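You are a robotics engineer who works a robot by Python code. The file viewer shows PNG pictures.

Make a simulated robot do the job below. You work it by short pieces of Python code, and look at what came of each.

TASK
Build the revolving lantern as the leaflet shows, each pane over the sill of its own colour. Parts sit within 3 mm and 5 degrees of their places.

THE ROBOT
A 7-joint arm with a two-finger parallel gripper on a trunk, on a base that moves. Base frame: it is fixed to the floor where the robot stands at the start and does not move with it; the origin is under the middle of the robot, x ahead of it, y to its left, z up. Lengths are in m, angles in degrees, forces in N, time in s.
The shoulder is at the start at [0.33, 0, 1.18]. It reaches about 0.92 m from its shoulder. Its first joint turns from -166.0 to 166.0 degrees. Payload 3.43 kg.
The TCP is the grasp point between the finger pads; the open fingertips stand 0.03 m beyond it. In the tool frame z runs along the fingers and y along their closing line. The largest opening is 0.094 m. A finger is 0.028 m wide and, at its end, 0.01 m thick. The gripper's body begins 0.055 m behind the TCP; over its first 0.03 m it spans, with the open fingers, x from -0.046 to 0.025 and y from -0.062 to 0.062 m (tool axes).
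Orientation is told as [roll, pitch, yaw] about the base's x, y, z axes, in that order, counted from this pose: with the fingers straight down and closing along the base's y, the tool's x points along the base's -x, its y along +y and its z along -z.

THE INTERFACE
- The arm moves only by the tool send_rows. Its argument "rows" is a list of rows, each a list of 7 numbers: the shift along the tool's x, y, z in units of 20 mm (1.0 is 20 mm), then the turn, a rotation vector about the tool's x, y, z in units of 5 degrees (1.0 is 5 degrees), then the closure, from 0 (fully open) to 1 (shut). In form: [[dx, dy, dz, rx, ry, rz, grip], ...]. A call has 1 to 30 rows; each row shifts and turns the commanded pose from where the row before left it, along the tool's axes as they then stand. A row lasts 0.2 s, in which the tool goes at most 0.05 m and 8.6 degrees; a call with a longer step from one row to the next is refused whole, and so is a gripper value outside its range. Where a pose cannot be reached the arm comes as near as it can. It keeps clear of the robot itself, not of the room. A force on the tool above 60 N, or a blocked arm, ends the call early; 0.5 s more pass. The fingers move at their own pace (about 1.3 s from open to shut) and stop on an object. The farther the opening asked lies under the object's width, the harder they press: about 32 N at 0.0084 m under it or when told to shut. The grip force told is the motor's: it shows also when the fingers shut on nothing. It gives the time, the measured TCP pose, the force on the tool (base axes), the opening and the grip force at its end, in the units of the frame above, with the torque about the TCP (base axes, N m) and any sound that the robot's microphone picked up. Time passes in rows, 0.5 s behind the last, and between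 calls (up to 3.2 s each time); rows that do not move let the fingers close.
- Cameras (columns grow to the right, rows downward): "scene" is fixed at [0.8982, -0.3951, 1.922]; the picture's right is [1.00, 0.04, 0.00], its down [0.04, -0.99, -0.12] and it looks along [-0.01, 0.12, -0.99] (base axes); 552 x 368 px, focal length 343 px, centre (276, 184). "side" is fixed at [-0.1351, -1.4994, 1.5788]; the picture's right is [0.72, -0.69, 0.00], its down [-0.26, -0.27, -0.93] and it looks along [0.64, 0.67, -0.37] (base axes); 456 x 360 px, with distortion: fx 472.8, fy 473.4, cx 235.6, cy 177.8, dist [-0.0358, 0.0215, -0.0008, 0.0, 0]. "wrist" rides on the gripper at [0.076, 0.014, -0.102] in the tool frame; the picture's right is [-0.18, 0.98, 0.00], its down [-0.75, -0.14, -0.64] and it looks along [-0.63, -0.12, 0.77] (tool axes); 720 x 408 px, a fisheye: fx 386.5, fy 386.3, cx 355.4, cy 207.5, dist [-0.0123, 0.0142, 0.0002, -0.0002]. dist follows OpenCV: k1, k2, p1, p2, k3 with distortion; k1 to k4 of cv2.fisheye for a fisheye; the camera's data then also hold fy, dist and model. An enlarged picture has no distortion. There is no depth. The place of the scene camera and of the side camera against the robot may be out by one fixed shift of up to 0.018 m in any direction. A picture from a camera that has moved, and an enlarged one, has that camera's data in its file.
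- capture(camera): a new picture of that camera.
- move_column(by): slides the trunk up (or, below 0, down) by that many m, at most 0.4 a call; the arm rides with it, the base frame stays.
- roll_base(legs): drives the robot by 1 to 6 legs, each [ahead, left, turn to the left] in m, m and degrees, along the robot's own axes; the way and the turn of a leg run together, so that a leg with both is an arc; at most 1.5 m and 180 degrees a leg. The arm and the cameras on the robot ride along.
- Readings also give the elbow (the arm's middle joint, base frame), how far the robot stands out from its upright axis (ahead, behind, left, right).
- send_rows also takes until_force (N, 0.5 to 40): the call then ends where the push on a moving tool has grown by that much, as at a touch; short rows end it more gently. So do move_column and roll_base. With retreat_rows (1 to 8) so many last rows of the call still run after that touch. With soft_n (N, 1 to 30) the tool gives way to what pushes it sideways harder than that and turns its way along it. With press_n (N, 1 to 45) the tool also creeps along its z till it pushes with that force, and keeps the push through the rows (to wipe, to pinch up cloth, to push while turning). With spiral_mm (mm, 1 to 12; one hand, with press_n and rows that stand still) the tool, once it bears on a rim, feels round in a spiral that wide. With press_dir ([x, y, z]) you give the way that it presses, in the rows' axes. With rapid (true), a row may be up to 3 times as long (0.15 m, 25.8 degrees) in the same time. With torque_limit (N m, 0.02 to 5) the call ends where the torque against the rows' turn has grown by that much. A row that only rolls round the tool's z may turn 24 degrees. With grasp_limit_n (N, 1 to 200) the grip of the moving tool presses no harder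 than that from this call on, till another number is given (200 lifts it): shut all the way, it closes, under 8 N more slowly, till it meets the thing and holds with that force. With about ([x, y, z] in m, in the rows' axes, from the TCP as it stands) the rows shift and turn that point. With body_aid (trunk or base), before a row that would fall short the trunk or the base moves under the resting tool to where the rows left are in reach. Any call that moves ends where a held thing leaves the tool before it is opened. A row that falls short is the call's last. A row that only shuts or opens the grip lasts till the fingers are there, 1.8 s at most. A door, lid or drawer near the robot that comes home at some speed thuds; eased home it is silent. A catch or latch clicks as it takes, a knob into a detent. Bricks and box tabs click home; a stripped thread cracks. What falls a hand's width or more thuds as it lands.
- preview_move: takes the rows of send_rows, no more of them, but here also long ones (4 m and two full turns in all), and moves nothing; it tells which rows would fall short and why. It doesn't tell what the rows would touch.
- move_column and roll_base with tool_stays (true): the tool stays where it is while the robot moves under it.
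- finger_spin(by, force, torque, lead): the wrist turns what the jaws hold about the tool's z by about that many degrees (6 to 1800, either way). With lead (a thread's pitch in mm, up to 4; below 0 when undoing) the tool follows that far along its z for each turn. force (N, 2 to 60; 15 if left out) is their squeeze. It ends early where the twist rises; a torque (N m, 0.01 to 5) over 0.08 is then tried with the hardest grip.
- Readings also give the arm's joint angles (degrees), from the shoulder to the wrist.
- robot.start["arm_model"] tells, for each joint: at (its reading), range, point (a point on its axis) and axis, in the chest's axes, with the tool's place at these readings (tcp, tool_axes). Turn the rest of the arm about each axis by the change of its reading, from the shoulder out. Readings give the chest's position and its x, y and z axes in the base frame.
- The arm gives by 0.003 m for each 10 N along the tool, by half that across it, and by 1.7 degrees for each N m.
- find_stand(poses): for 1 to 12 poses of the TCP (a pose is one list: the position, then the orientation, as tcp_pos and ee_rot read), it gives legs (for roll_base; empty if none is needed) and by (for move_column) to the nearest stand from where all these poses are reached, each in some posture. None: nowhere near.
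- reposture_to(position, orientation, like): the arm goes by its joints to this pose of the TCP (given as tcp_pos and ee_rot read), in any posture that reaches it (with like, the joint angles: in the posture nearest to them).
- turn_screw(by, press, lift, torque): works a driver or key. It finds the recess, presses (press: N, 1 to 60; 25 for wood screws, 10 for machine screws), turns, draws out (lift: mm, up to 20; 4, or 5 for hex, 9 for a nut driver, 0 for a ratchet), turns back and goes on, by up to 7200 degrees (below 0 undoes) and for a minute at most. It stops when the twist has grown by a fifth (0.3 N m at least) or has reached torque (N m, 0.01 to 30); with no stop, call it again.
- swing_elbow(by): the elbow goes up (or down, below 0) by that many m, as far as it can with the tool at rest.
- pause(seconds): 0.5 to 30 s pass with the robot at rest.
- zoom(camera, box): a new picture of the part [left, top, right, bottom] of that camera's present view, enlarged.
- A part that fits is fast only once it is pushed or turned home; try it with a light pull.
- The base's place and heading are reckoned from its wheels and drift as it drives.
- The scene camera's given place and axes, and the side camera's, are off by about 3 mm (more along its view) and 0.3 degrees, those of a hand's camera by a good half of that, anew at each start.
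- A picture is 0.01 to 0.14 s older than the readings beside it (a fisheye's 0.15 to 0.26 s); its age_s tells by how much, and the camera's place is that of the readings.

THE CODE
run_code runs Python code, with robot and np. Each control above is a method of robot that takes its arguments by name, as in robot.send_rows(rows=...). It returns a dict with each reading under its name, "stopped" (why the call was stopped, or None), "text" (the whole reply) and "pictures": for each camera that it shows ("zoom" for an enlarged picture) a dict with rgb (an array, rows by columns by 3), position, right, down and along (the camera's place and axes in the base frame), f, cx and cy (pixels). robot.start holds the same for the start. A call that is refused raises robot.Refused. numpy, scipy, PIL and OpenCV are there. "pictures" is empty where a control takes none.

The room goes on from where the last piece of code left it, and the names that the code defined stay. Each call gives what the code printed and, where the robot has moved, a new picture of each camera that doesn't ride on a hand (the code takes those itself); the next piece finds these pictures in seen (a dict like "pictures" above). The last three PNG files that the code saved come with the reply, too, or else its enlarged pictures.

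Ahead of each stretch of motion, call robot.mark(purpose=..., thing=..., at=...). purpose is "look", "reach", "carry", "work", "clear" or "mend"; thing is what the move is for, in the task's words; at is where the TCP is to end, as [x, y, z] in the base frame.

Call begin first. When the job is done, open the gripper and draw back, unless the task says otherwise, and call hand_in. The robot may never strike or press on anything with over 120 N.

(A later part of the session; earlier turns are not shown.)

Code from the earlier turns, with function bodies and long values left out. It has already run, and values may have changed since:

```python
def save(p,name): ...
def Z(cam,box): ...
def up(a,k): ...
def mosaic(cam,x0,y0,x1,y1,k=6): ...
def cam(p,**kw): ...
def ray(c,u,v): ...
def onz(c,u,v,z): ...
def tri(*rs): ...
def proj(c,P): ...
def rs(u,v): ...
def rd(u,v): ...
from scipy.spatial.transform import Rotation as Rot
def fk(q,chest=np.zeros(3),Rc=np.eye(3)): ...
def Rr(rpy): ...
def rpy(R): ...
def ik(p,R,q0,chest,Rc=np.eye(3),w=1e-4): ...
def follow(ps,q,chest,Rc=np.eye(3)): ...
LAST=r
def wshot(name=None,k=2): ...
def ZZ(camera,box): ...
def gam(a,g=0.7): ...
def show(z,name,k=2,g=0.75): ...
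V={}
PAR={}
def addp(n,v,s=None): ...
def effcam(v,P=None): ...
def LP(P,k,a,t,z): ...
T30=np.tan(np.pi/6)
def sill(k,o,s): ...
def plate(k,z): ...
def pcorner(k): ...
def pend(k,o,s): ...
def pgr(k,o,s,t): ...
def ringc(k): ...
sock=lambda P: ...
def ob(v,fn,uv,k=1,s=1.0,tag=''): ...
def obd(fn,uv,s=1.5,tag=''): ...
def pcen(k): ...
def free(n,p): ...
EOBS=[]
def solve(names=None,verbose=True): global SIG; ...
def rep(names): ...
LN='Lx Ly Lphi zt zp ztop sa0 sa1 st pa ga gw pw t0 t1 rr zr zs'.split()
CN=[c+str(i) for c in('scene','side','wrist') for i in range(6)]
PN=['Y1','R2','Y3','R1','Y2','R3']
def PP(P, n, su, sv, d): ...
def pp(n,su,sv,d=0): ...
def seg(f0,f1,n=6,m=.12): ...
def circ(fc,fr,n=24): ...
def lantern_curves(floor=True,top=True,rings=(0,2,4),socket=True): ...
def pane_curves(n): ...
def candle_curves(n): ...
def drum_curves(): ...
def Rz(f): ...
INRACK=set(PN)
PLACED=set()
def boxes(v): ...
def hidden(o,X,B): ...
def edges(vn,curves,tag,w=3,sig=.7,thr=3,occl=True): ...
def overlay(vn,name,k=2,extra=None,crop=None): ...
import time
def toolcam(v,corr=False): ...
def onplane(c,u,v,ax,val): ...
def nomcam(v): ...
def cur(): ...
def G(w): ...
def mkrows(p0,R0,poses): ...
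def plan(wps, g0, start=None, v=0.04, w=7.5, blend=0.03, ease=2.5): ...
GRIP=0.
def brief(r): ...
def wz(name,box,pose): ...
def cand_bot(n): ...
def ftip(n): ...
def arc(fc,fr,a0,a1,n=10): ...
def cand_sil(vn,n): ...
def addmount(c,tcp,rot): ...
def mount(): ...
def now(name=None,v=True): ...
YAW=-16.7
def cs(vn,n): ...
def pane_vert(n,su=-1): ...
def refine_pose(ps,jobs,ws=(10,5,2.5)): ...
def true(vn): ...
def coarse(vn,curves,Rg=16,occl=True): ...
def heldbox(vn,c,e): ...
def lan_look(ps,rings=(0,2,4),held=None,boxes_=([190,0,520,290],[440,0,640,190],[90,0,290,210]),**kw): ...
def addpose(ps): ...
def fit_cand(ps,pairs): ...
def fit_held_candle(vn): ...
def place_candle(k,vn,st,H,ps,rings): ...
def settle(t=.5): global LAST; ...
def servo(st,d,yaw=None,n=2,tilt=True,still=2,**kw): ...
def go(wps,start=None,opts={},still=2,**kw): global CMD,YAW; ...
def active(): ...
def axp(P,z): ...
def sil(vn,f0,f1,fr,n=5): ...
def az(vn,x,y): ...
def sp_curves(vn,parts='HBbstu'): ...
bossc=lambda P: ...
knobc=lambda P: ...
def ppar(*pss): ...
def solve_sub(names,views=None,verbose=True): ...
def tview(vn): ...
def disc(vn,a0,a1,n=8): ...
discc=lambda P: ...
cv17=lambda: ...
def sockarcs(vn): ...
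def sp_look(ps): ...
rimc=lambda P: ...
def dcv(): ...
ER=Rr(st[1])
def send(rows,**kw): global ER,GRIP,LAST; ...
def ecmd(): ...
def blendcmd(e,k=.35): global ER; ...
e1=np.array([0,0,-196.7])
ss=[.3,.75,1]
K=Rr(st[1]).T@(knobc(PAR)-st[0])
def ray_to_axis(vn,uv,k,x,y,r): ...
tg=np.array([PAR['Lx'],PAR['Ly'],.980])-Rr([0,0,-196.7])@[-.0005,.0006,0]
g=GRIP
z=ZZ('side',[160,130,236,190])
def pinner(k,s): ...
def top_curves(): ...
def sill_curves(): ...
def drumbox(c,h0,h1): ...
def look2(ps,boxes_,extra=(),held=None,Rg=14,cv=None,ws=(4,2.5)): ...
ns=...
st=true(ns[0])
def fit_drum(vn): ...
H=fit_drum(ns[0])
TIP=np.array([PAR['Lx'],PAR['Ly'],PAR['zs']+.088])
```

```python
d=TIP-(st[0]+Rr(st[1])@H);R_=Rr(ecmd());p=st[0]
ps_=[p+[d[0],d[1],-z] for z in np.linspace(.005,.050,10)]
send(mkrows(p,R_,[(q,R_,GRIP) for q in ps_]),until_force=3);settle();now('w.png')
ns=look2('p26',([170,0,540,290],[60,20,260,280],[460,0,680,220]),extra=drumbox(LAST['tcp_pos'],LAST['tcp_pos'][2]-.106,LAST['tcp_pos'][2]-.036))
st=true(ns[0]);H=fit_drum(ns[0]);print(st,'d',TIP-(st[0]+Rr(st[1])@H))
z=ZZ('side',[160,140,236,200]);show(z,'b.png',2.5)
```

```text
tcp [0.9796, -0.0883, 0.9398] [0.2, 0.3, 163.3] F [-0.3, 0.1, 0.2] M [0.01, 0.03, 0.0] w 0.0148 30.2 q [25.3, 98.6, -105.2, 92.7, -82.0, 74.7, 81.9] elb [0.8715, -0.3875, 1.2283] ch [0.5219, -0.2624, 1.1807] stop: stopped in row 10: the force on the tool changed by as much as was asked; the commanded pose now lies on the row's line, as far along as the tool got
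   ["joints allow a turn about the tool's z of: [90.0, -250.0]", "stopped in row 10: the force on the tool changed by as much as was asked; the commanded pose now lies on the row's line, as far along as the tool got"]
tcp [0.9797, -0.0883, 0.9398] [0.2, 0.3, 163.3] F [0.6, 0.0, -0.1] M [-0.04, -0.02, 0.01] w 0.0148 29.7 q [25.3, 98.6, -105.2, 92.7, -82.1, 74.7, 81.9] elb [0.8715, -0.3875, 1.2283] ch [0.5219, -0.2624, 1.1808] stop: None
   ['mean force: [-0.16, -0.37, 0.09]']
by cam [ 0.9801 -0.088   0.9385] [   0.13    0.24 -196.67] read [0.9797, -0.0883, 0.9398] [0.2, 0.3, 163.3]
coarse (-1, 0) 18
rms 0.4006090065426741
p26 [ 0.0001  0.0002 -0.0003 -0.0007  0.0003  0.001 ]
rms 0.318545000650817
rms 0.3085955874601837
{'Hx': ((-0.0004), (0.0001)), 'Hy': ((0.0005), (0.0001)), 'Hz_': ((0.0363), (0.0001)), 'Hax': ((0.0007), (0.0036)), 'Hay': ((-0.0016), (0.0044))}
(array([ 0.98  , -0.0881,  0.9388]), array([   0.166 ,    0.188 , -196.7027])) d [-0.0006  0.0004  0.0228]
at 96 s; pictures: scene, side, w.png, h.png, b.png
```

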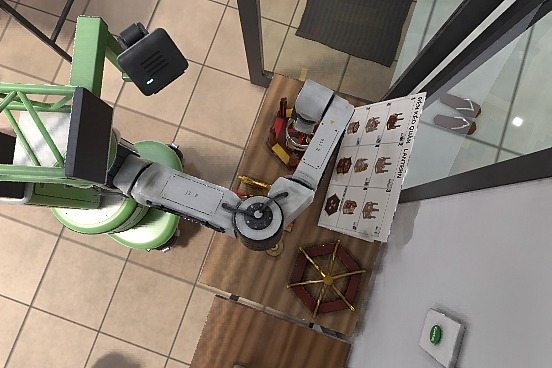

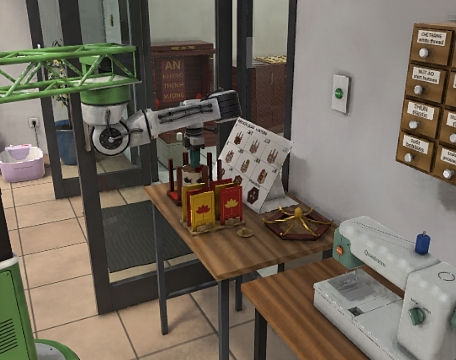

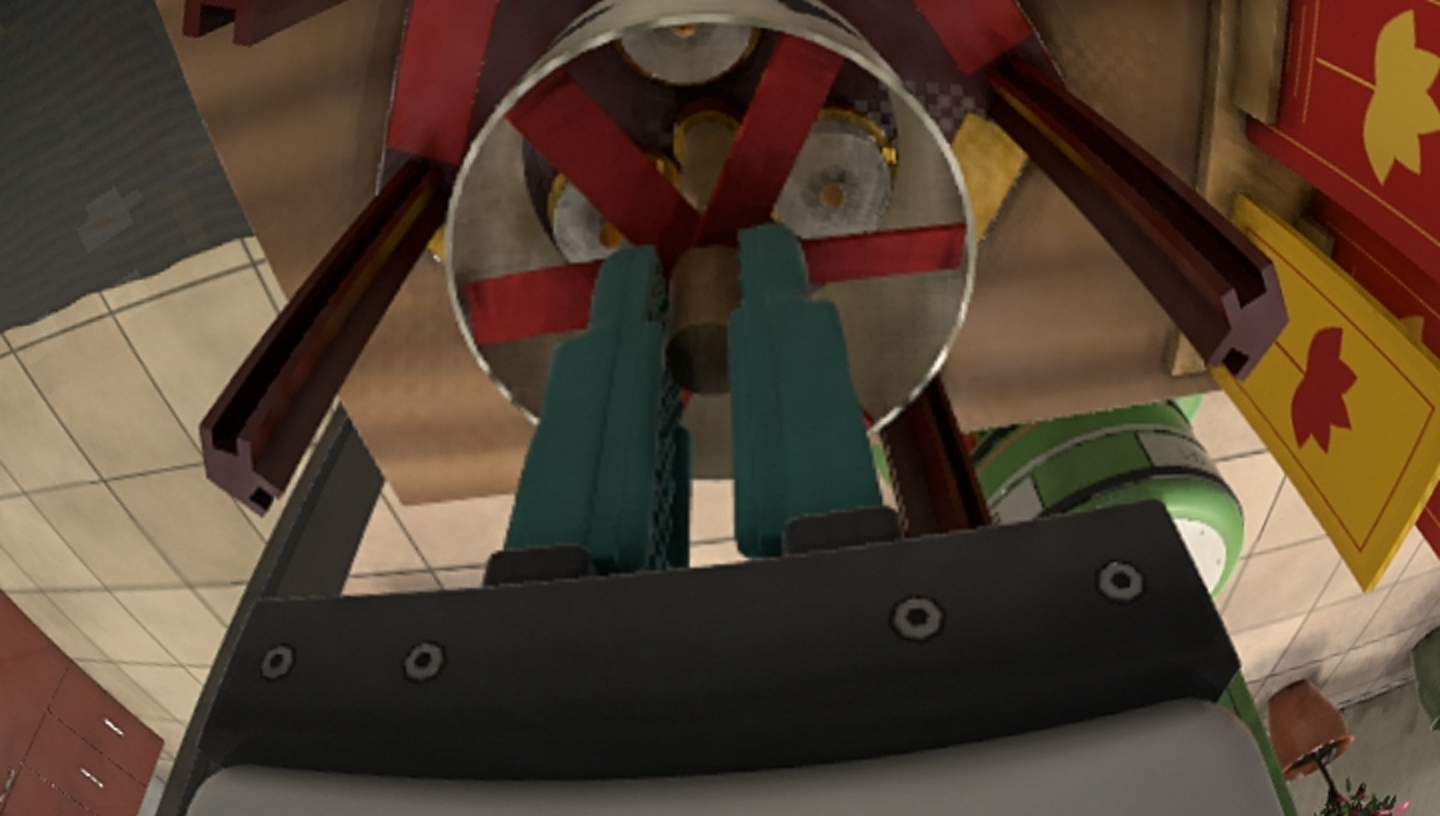

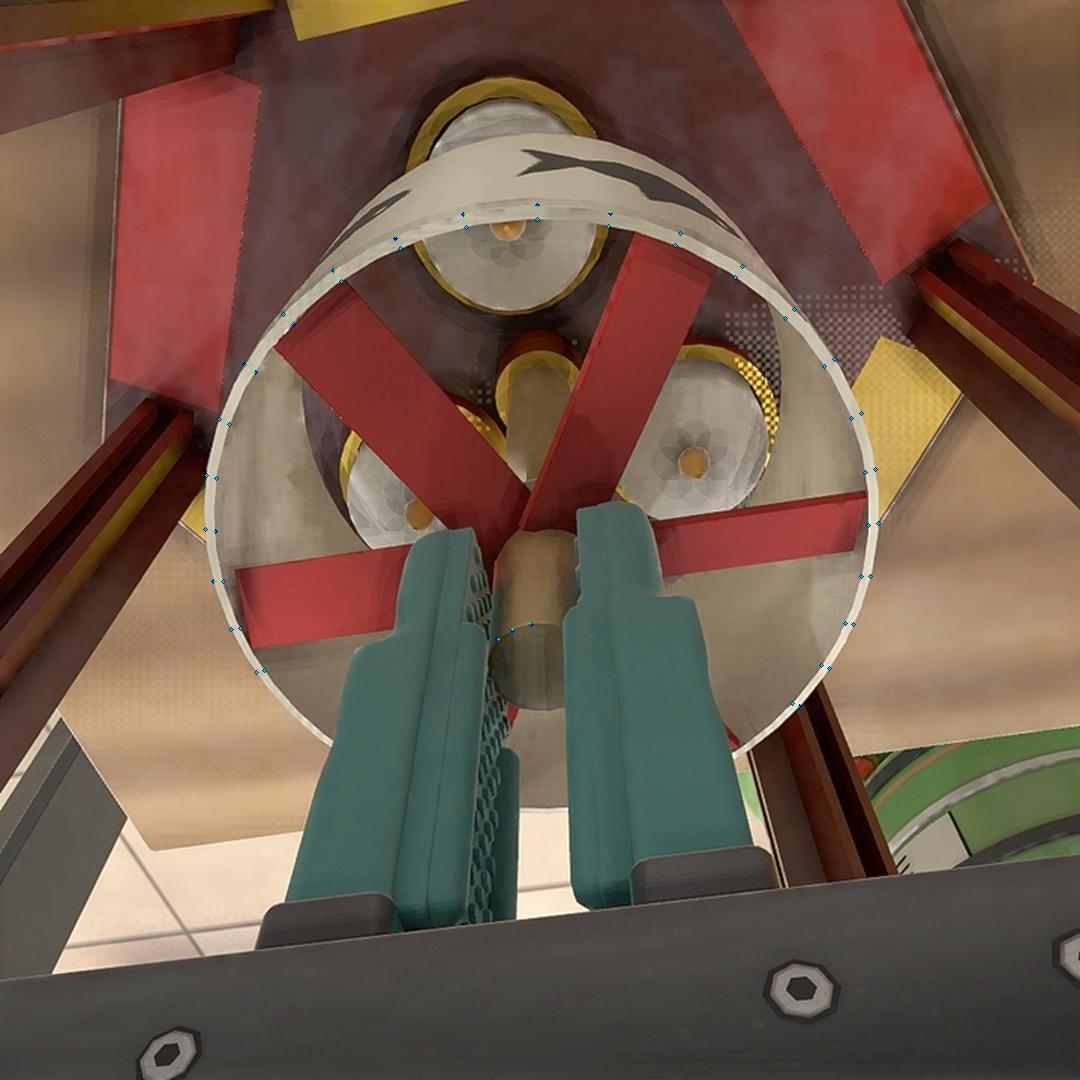

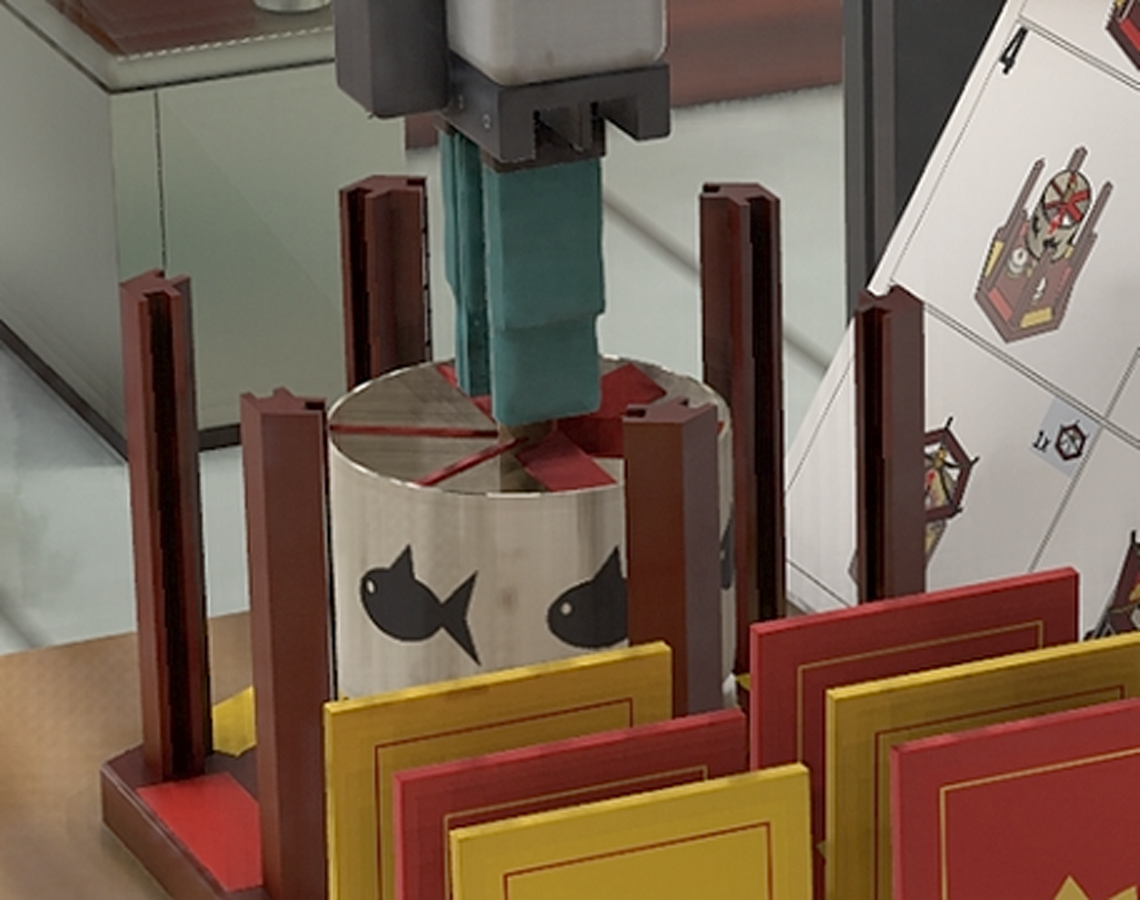

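```python
blendcmd(st[1])
robot.mark(purpose='clear',thing='drum',at=[st[0][0],st[0][1],.99])
send([[0,0,0,0,0,0,G(.030)]]+[[0,0,0,0,0,0,G(.030)]])
wz('w27',[205,0,505,300],'p27');H=fit_drum('w27')
OFF=.010;YC=.0006
def grasp_pose(n):
    yaw=np.degrees(PAR[n+'f'])-180
    c=PP(PAR,n,0,0,.93);c[2]=PAR['Pz']+.008
    return c+Rr([0,0,yaw])@[OFF,-YC,0],yaw
gp,gy=grasp_pose('Y1');print(gp,gy)
robot.mark(purpose='reach',thing='yellow pane',at=list(gp))
go([(st[0][0],st[0][1],1.0,-196.7,G(.03)),(gp[0],gp[1],1.0,gy,G(.026)),(gp[0],gp[1],.964,gy,G(.026))],start=(st[0],ecmd()),blend=[.025,.03])
now('w.png')
wz('w28',[205,0,505,300],'p28');overlay('w28','a.png',2,extra=np.vstack([g(PAR)[0] for n in PN for g in pane_curves(n)+pane_vert(n,1)]))
```

```text
off commanded [-0.15 -0.09 -0.  ]
tcp [0.9793, -0.0884, 0.9384] [0.2, 0.3, 163.3] F [-0.3, -0.2, 0.1] M [-0.01, -0.02, -0.03] w 0.0295 0.0 q [25.3, 98.6, -105.3, 92.9, -82.1, 74.6, 82.0] elb [0.8715, -0.3875, 1.2283] ch [0.5219, -0.2624, 1.1808] stop: None
   ['mean force: [-0.13, -0.21, 0.17]', "joints allow a turn about the tool's z of: [90.0, -250.0]"]
rms 1.194811723888751
rms 1.1765358571317404
{'Hx': ((-0.0007), (0.0)), 'Hy': ((0.0007), (0.0)), 'Hz_': ((0.0377), (0.0001)), 'Hax': ((0.0151), (0.0033)), 'Hay': ((-0.0146), (0.0023))}
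[ 0.8409 -0.2617  0.9335] -197.0205598390208
tcp [0.8387, -0.2604, 0.9629] [0.0, 0.3, 163.3] F [0.9, 0.4, 0.1] M [-0.01, -0.02, 0.0] w 0.0266 0.0 q [60.0, 104.7, -101.7, 127.9, -85.4, 71.8, 82.3] elb [0.7341, -0.5572, 1.2698] ch [0.5218, -0.2625, 1.1808] stop: None
   ['mean force: [-0.13, -0.24, -0.3]', "joints allow a turn about the tool's z of: [90.0, -250.0]"]
   aim [   0.8409   -0.2617    0.964     0.        0.     -197.0206] 12 rows
by cam [ 0.839  -0.2606  0.9633] [  -0.07    0.2  -196.77] read [0.8387, -0.2604, 0.9629] [0.0, 0.3, 163.3]
at 100 s; pictures: scene, side, h.png, w.png, a.png
```

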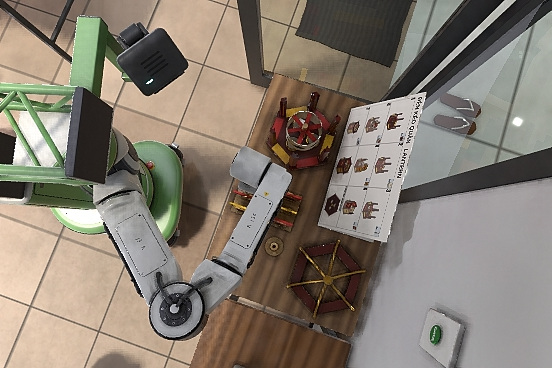

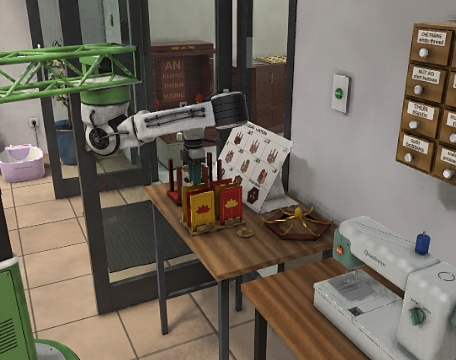

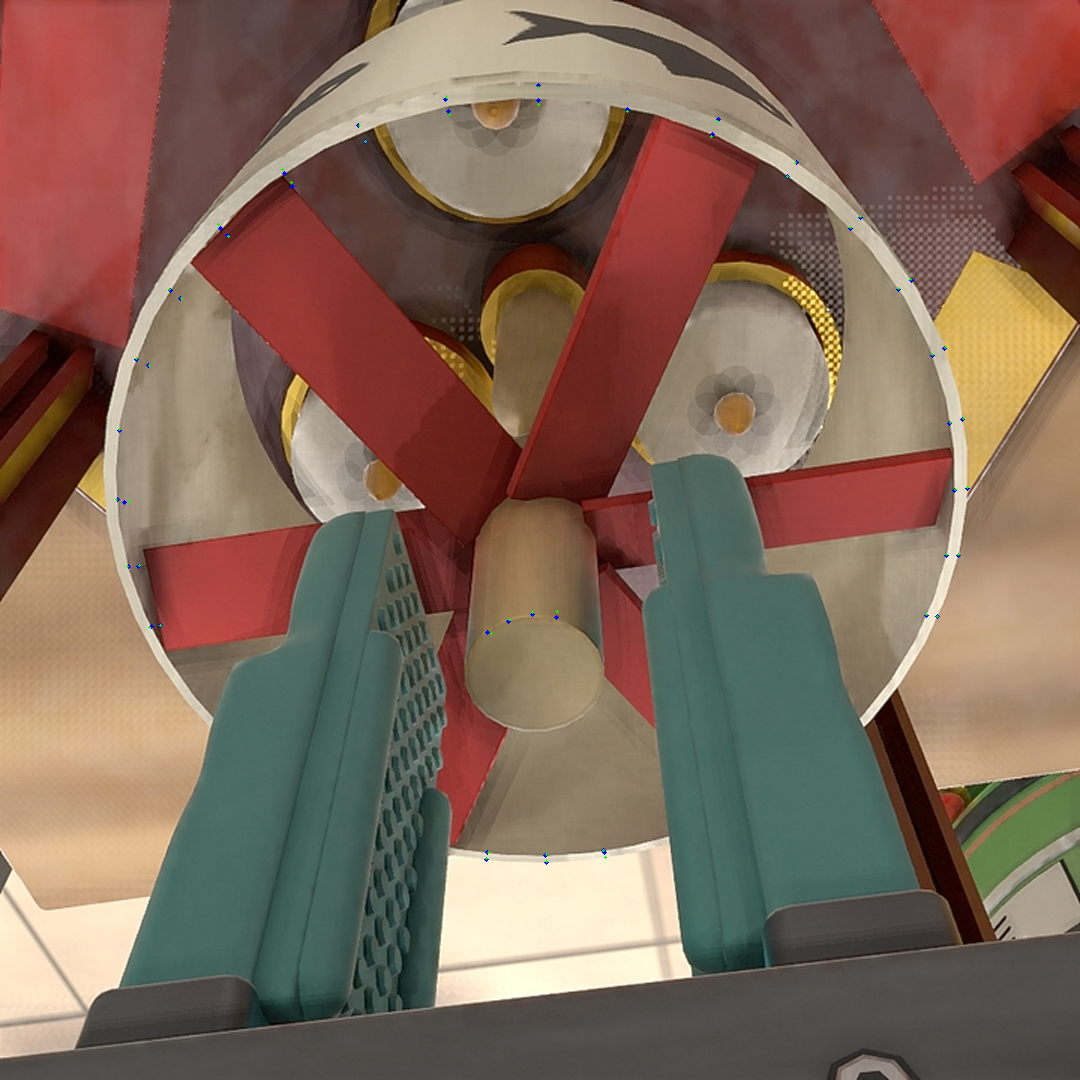

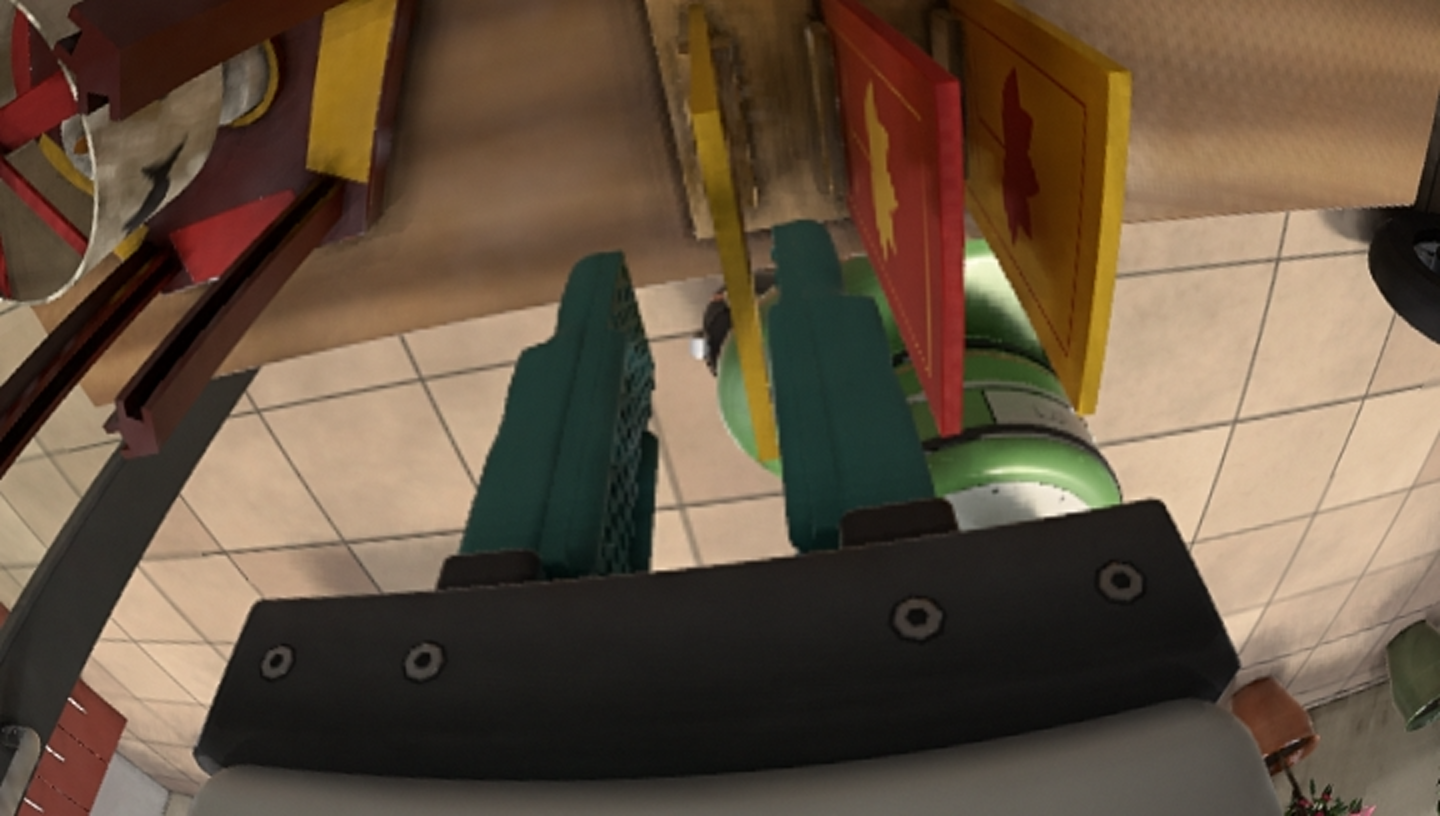

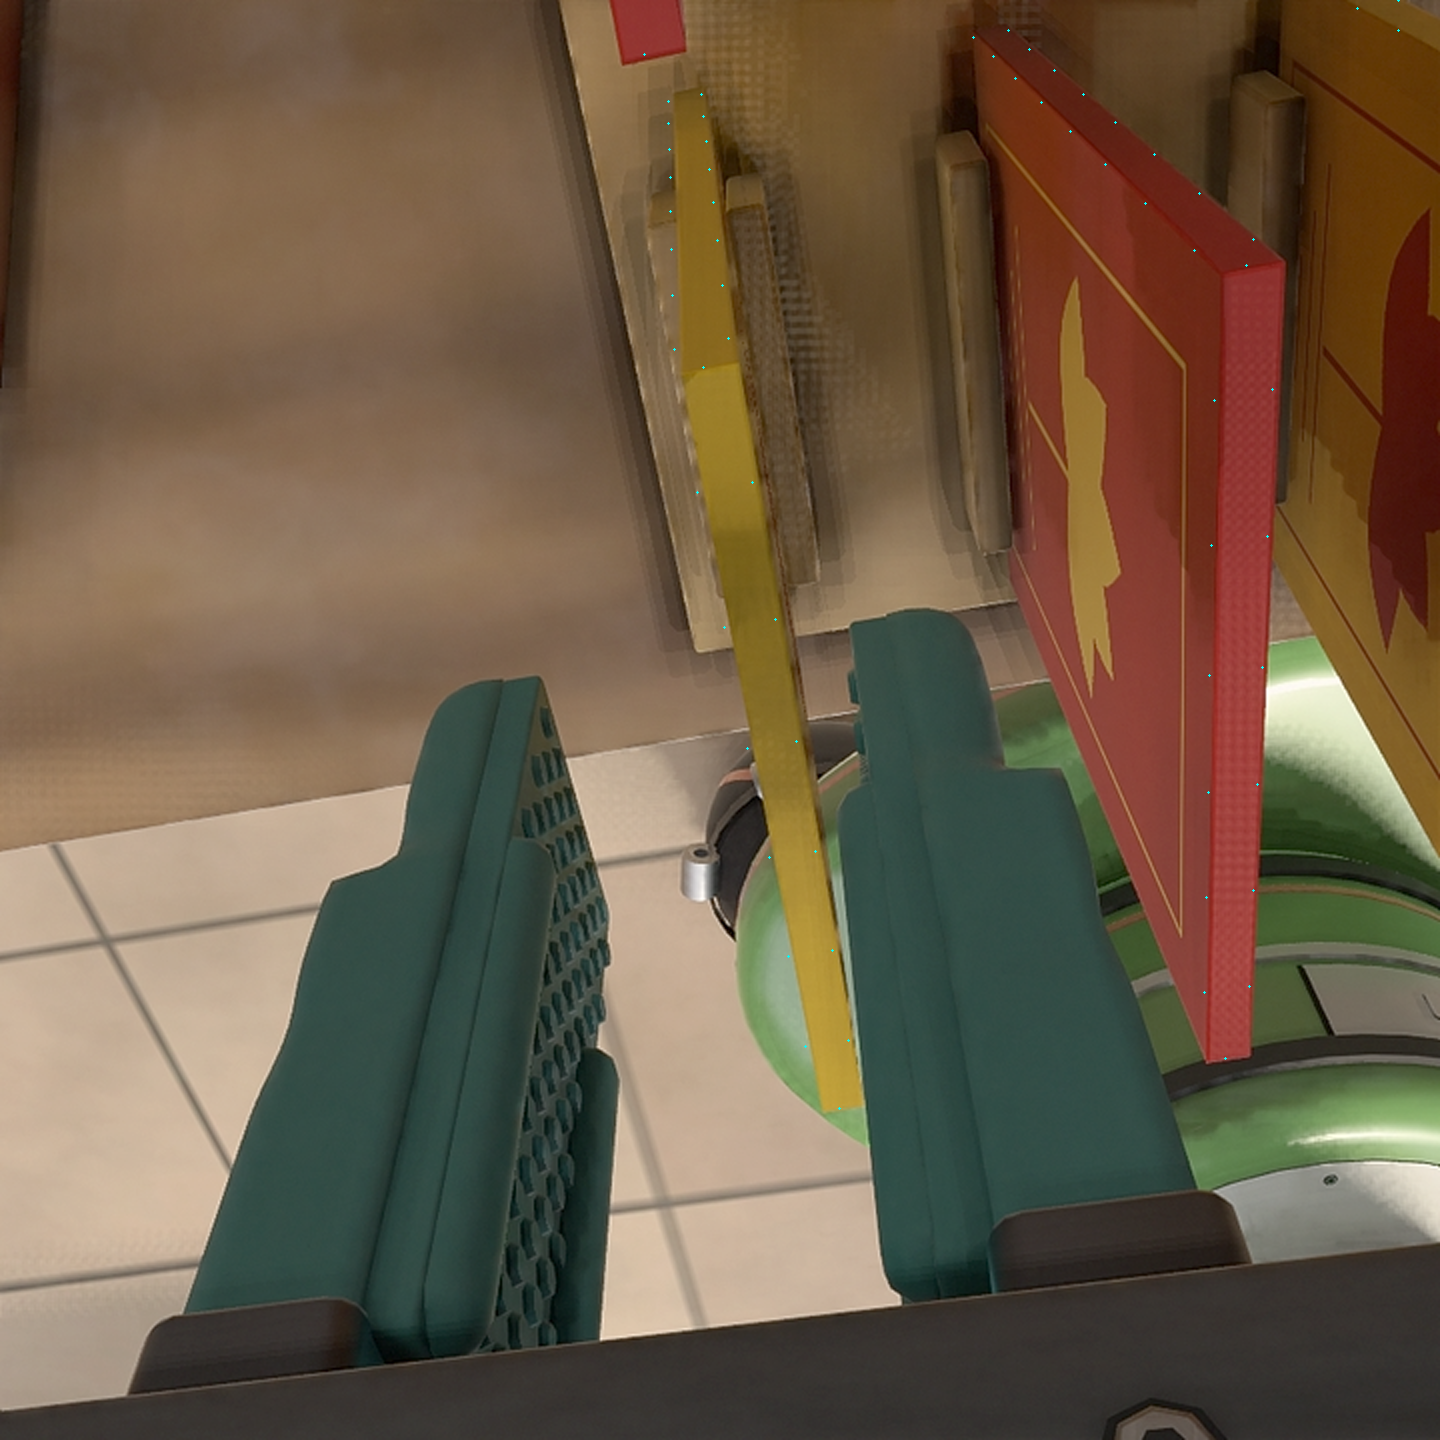

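```python
def pane_all(n):
    return [seg(pp(n,-1,s),pp(n,1,s),8,.06) for s in(-1,1)]+[seg(pp(n,s,-1),pp(n,s,1),2,.3) for s in(-1,1)]+pane_vert(n,1)+[seg(pp(n,1,-1,1),pp(n,1,1,1),2,.3)]
def boxes(v):
    P=PAR;B=[]
    if v.get('frame')!='tool':
      for k in range(6):
        R=Rz(P['Lphi']+k*np.pi/3)
        for s in(-1,1): B.append((LP(P,k,P['ga'],s*.046,(P['zp']+P['ztop']-.002)/2),R,np.array([.0065,.008,(P['ztop']-.002-P['zp'])/2])))
        if k in PLACED: B.append((LP(P,k,P['ga'],0,P['zp']+.0665),R,np.array([.003,.043,.0665])))
      for n in INRACK:
        R=Rz(P[n+'f'])@Rot.from_rotvec([-P[n+'l'],0,0]).as_matrix()
        B.append((PP(P,n,0,0,.5),R,np.array([P['Pw']-.0006,.0021,P['Ph']/2-.0008])))
    if v['camera']=='wrist':
        R=Rr(v['rot']);t=v['tcp'];g=v['grip']/2
        for s in(-1,1):
            B.append((t+R@[0,s*(g+.0062),0.0],R,np.array([.016,.0072,.032])));B.append((t+R@[0,s*(g+.008),-.025],R,np.array([.018,.012,.036])))
        B.append((t+R@[0,0,-.075],R,np.array([.027,.066,.024])))
    return B+v.get('extra',[])
DRUMB=drumbox([PAR['Lx'],PAR['Ly']],.831,.903)
wz('w28r',[380,0,600,220],'p28');wz('w28l',[0,0,240,240],'p28');V['w28l']['extra']=DRUMB
coarse('w28',[g for n in('Y1','R2') for g in pane_all(n)],Rg=10)
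for w_ in(5,3):
    for vn in('w28','w28r'):
        for n in('Y1','R2','Y3'): edges(vn,pane_all(n),n,w=w_,sig=1)
    edges('w28l',top_curves()+sill_curves(),'L',w=w_,sig=1)
    solve_sub(ppar('p28'),['w28','w28r','w28l'])
ALLP=[n+s for n in PN for s in 'xyfl']+['Pw','Pt','Ph','Pz']
EOBS[:]=[e for e in EOBS if V[e[0]].get('pose') not in('p19','p20','p21','p22','p17','p10','p15')]
t=time.time();solve(active());print(time.time()-t)
rep(LN);rep(CN[12:]);rep(ALLP)
st=true('w28');print(st);blendcmd(st[1]);overlay('w28','a.png',1.5);overlay('w28r','b.png',1.5);overlay('w28l','c.png',1.5)
```

```text
coarse (3, 1) 64
rms 0.738525787433218
rms 0.5356959303338829
rms 0.4697359583206745
52.93164896965027
{'Lx': ((0.9789), (0.0003)), 'Ly': ((-0.0883), (0.0003)), 'Lphi': ((-0.2913), (0.0012)), 'zt': ((0.7806), (0.0009)), 'zp': ((0.7995), (0.0009)), 'ztop': ((0.9393), (0.0009)), 'sa0': ((0.076), (0.0001)), 'sa1': ((0.1028), (0.0002)), 'st': ((0.037), (0.0001)), 'pa': ((0.1048), (0.0002)), 'ga': ((0.088), (0.0001)), 'gw': ((0.0031), (0.0)), 'pw': ((0.0061), (0.0)), 't0': ((0.039), (0.0001)), 't1': ((0.0442), (0.0001)), 'rr': ((0.04), (0.0001)), 'zr': ((0.8061), (0.0009)), 'zs': ((0.8152), (0.0009))}
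{'wrist0': ((0.0006), (0.0002)), 'wrist1': ((-0.0022), (0.0005)), 'wrist2': ((0.0014), (0.0008)), 'wrist3': ((0.0029), (0.0006)), 'wrist4': ((-0.0001), (0.0009)), 'wrist5': ((-0.0018), (0.0009))}
{'Y1x': ((0.8298), (0.0003)), 'Y1y': ((-0.2638), (0.0003)), 'Y1f': ((-0.2975), (0.0017)), 'Y1l': ((-0.0332), (0.001)), 'R2x': ((0.8166), (0.0003)), 'R2y': ((-0.3069), (0.0003)), 'R2f': ((-0.2944), (0.0015)), 'R2l': ((-0.0341), (0.0009)), 'Y3x': ((0.8062), (0.0003)), 'Y3y': ((-0.3412), (0.0003)), 'Y3f': ((-0.2958), (0.0016)), 'Y3l': ((0.032), (0.0011)), 'R1x': ((0.935), (0.0003)), 'R1y': ((-0.2959), (0.0003)), 'R1f': ((-0.297), (0.0038)), 'R1l': ((-0.0332), (0.0027)), 'Y2x': ((0.9218), (0.0004)), 'Y2y': ((-0.3389), (0.0003)), 'Y2f': ((-0.2959), (0.0038)), 'Y2l': ((-0.0287), (0.0037)), 'R3x': ((0.9114), (0.0004)), 'R3y': ((-0.3735), (0.0004)), 'R3f': ((-0.2986), (0.0031)), 'R3l': ((0.0363), (0.0031)), 'Pw': ((0.0434), (0.0001)), 'Pt': ((0.0025), (0.0)), 'Ph': ((0.1339), (0.0003)), 'Pz': ((0.9254), (0.0009))}
(array([ 0.8393, -0.2605,  0.9632]), array([  -0.0757,    0.14  , -196.7231]))
   off commanded [ 0.03 -0.16  0.3 ]
at 100 s; pictures: a.png, b.png, c.png
```

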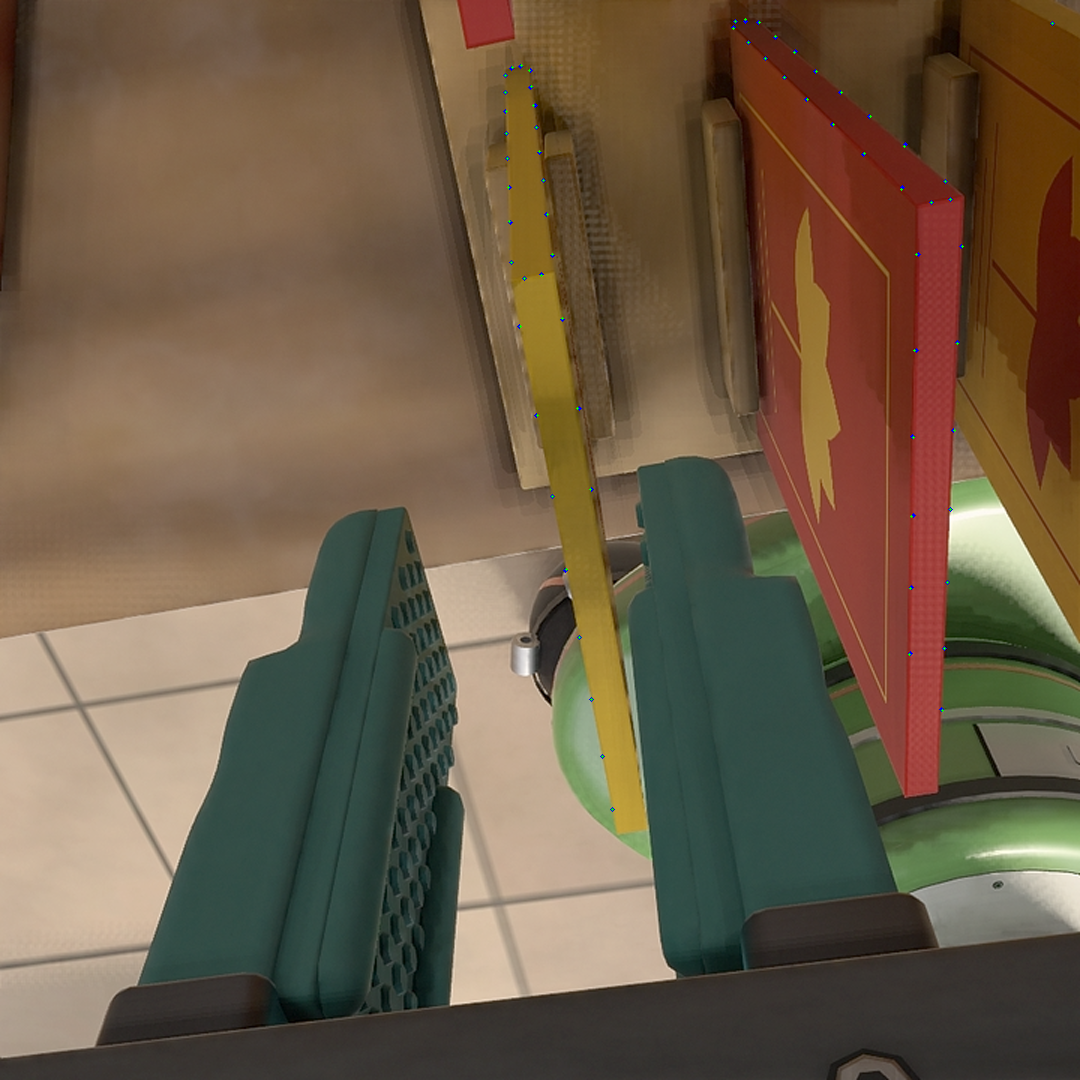

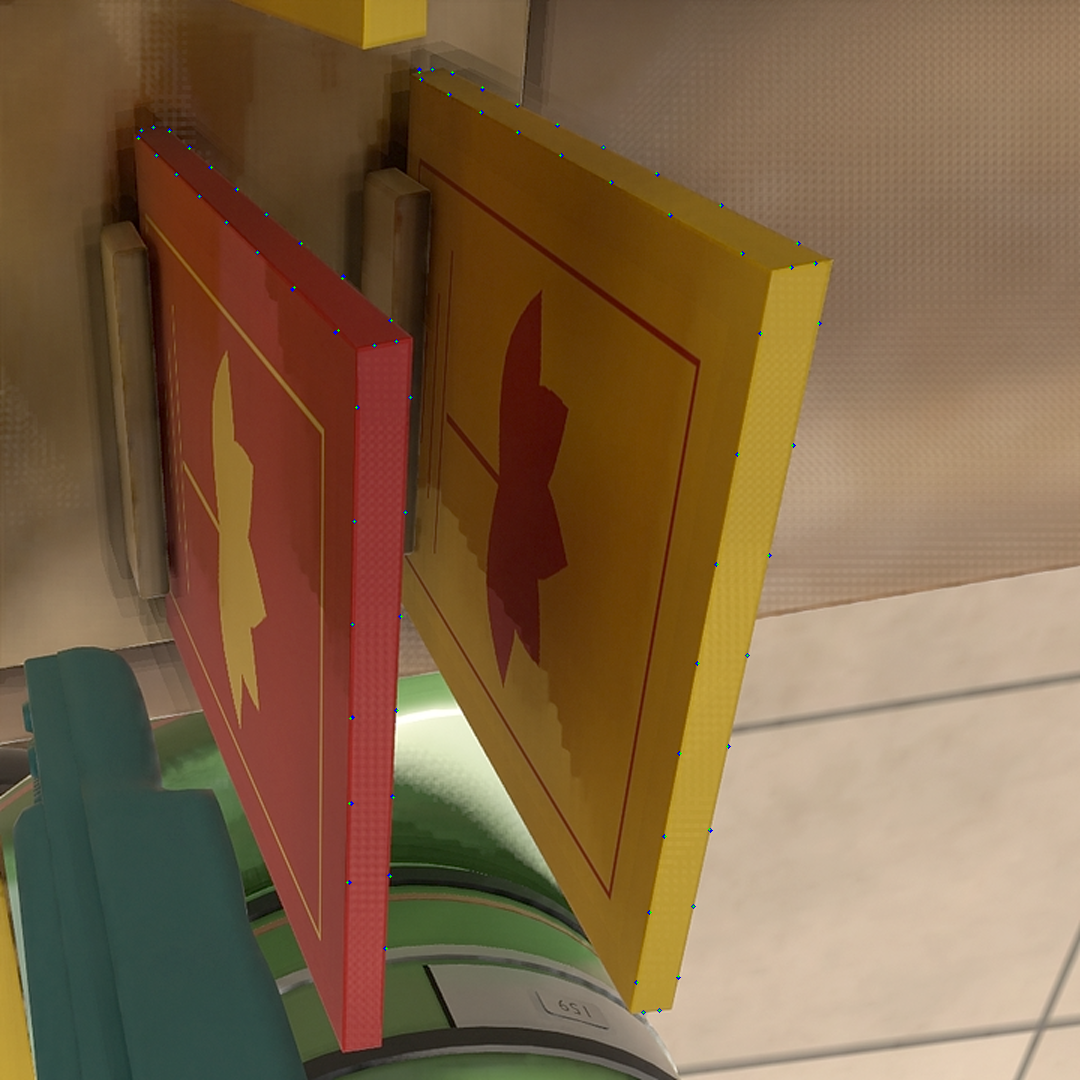

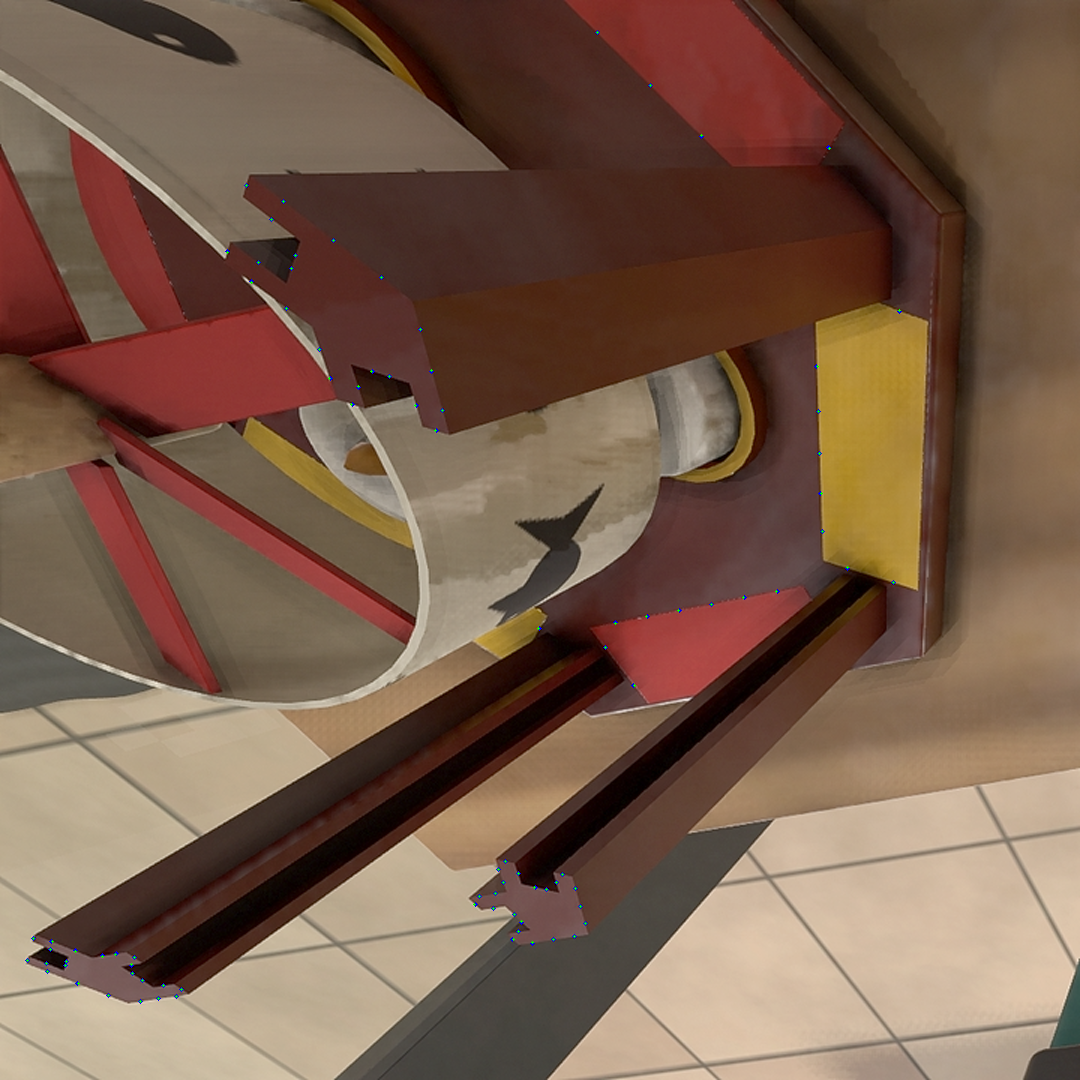

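```python
TIP=np.array([PAR['Lx'],PAR['Ly'],PAR['zs']+.088])
def grip_pane(n,st):
    gp,gy=grasp_pose(n);p,e=st;R0=Rr(e);e1=np.array([0,0,gy]);dR=Rr(e1)@R0.T
    ps_=[(np.array([*(p+(gp-p)*min(1,s*2.2))[:2],p[2]+(gp[2]-p[2])*s]),Rr(e+(e1-e)*min(1,s*2)),GRIP) for s in(.25,.65,.92,1)]
    send(mkrows(p,R0,ps_)+[[0,0,0,0,0,0,1.]]+[[0,0,0,0,0,0,1.]]);return gp,e1
def HP(P,su,sv,d):
    return np.array([P['Hx'],P['Hy'],P['Hz_']])+Rot.from_rotvec([P['Hax'],P['Hay'],P['Haz']]).apply([su*P['Pw'],sv*P['Pt'],d*P['Ph']])
def hp(*a): return lambda P:HP(P,*a)
HN=['Hx','Hy','Hz_','Hax','Hay','Haz']
def held_curves():
    return [seg(hp(1,s,0),hp(.55,s,0),6,.08) for s in(-1,1)]+[seg(hp(1,s,0),hp(1,s,1),14,.03) for s in(-1,1)]+[seg(hp(1,-1,d),hp(1,1,d),3,.3) for d in(0,1)]+[seg(hp(1,1,1),hp(.2,1,1),6,.1)]
def fit_pane(vn,z=None,zs=.002,init=None,ws=(14,7,3),name='h.png'):
    tview(vn)
    x0=init if init is not None else [-OFF,YC,.008,0,0,0]
    for n,x,s in zip(HN,x0,(.003,.001,zs,.01,.02,.005)): addp(n,x,s)
    if z is not None: addp('Hz_',z,zs)
    cv=held_curves()
    for w_ in ws: edges('T',cv,'H',w=w_,sig=1,occl=False,thr=1.2);solve_sub(HN,['T'],verbose=w_==ws[-1])
    rep(HN);overlay('T',name,1.5);EOBS[:]=[e for e in EOBS if e[0]!='T'];return [PAR[n] for n in HN]
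def rack_look(ps,others,extra_l=True):
    a=wz(ps+'r',[380,0,620,240],ps);b=wz(ps+'l',[60,0,330,270],ps);b['extra']=DRUMB
    cv=[g for n in others for g in pane_all(n)]
    return [ps+'r',ps+'l'],cv
gp,e1=grip_pane('Y1',st);now('w.png');INRACK.discard('Y1')
wz('w29',[270,0,430,160],'p29');tview('w29')
for n,x in zip(HN,[-OFF,YC,.008,0,0,0]): addp(n,x,.01)
overlay('T','a.png',2,extra=np.vstack([g(PAR)[0] for g in held_curves()]))
```

```text
tcp [0.8405, -0.2629, 0.933] [0.1, -0.3, 162.8] F [0.2, 0.1, 0.7] M [0.04, -0.04, -0.01] w 0.004 31.7 q [59.0, 102.0, -105.6, 126.7, -89.1, 70.5, 82.9] elb [0.7391, -0.5569, 1.2505] ch [0.5219, -0.2625, 1.1808] stop: None
   ['mean force: [-0.1, -0.07, -0.12]', "joints allow a turn about the tool's z of: [90.0, -250.0]"]
by cam [ 0.8413 -0.2634  0.9334] [   0.04   -0.39 -197.33] read [0.8405, -0.2629, 0.933] [0.1, -0.3, 162.8]
at 102 s; pictures: scene, side, w.png, a.png
```

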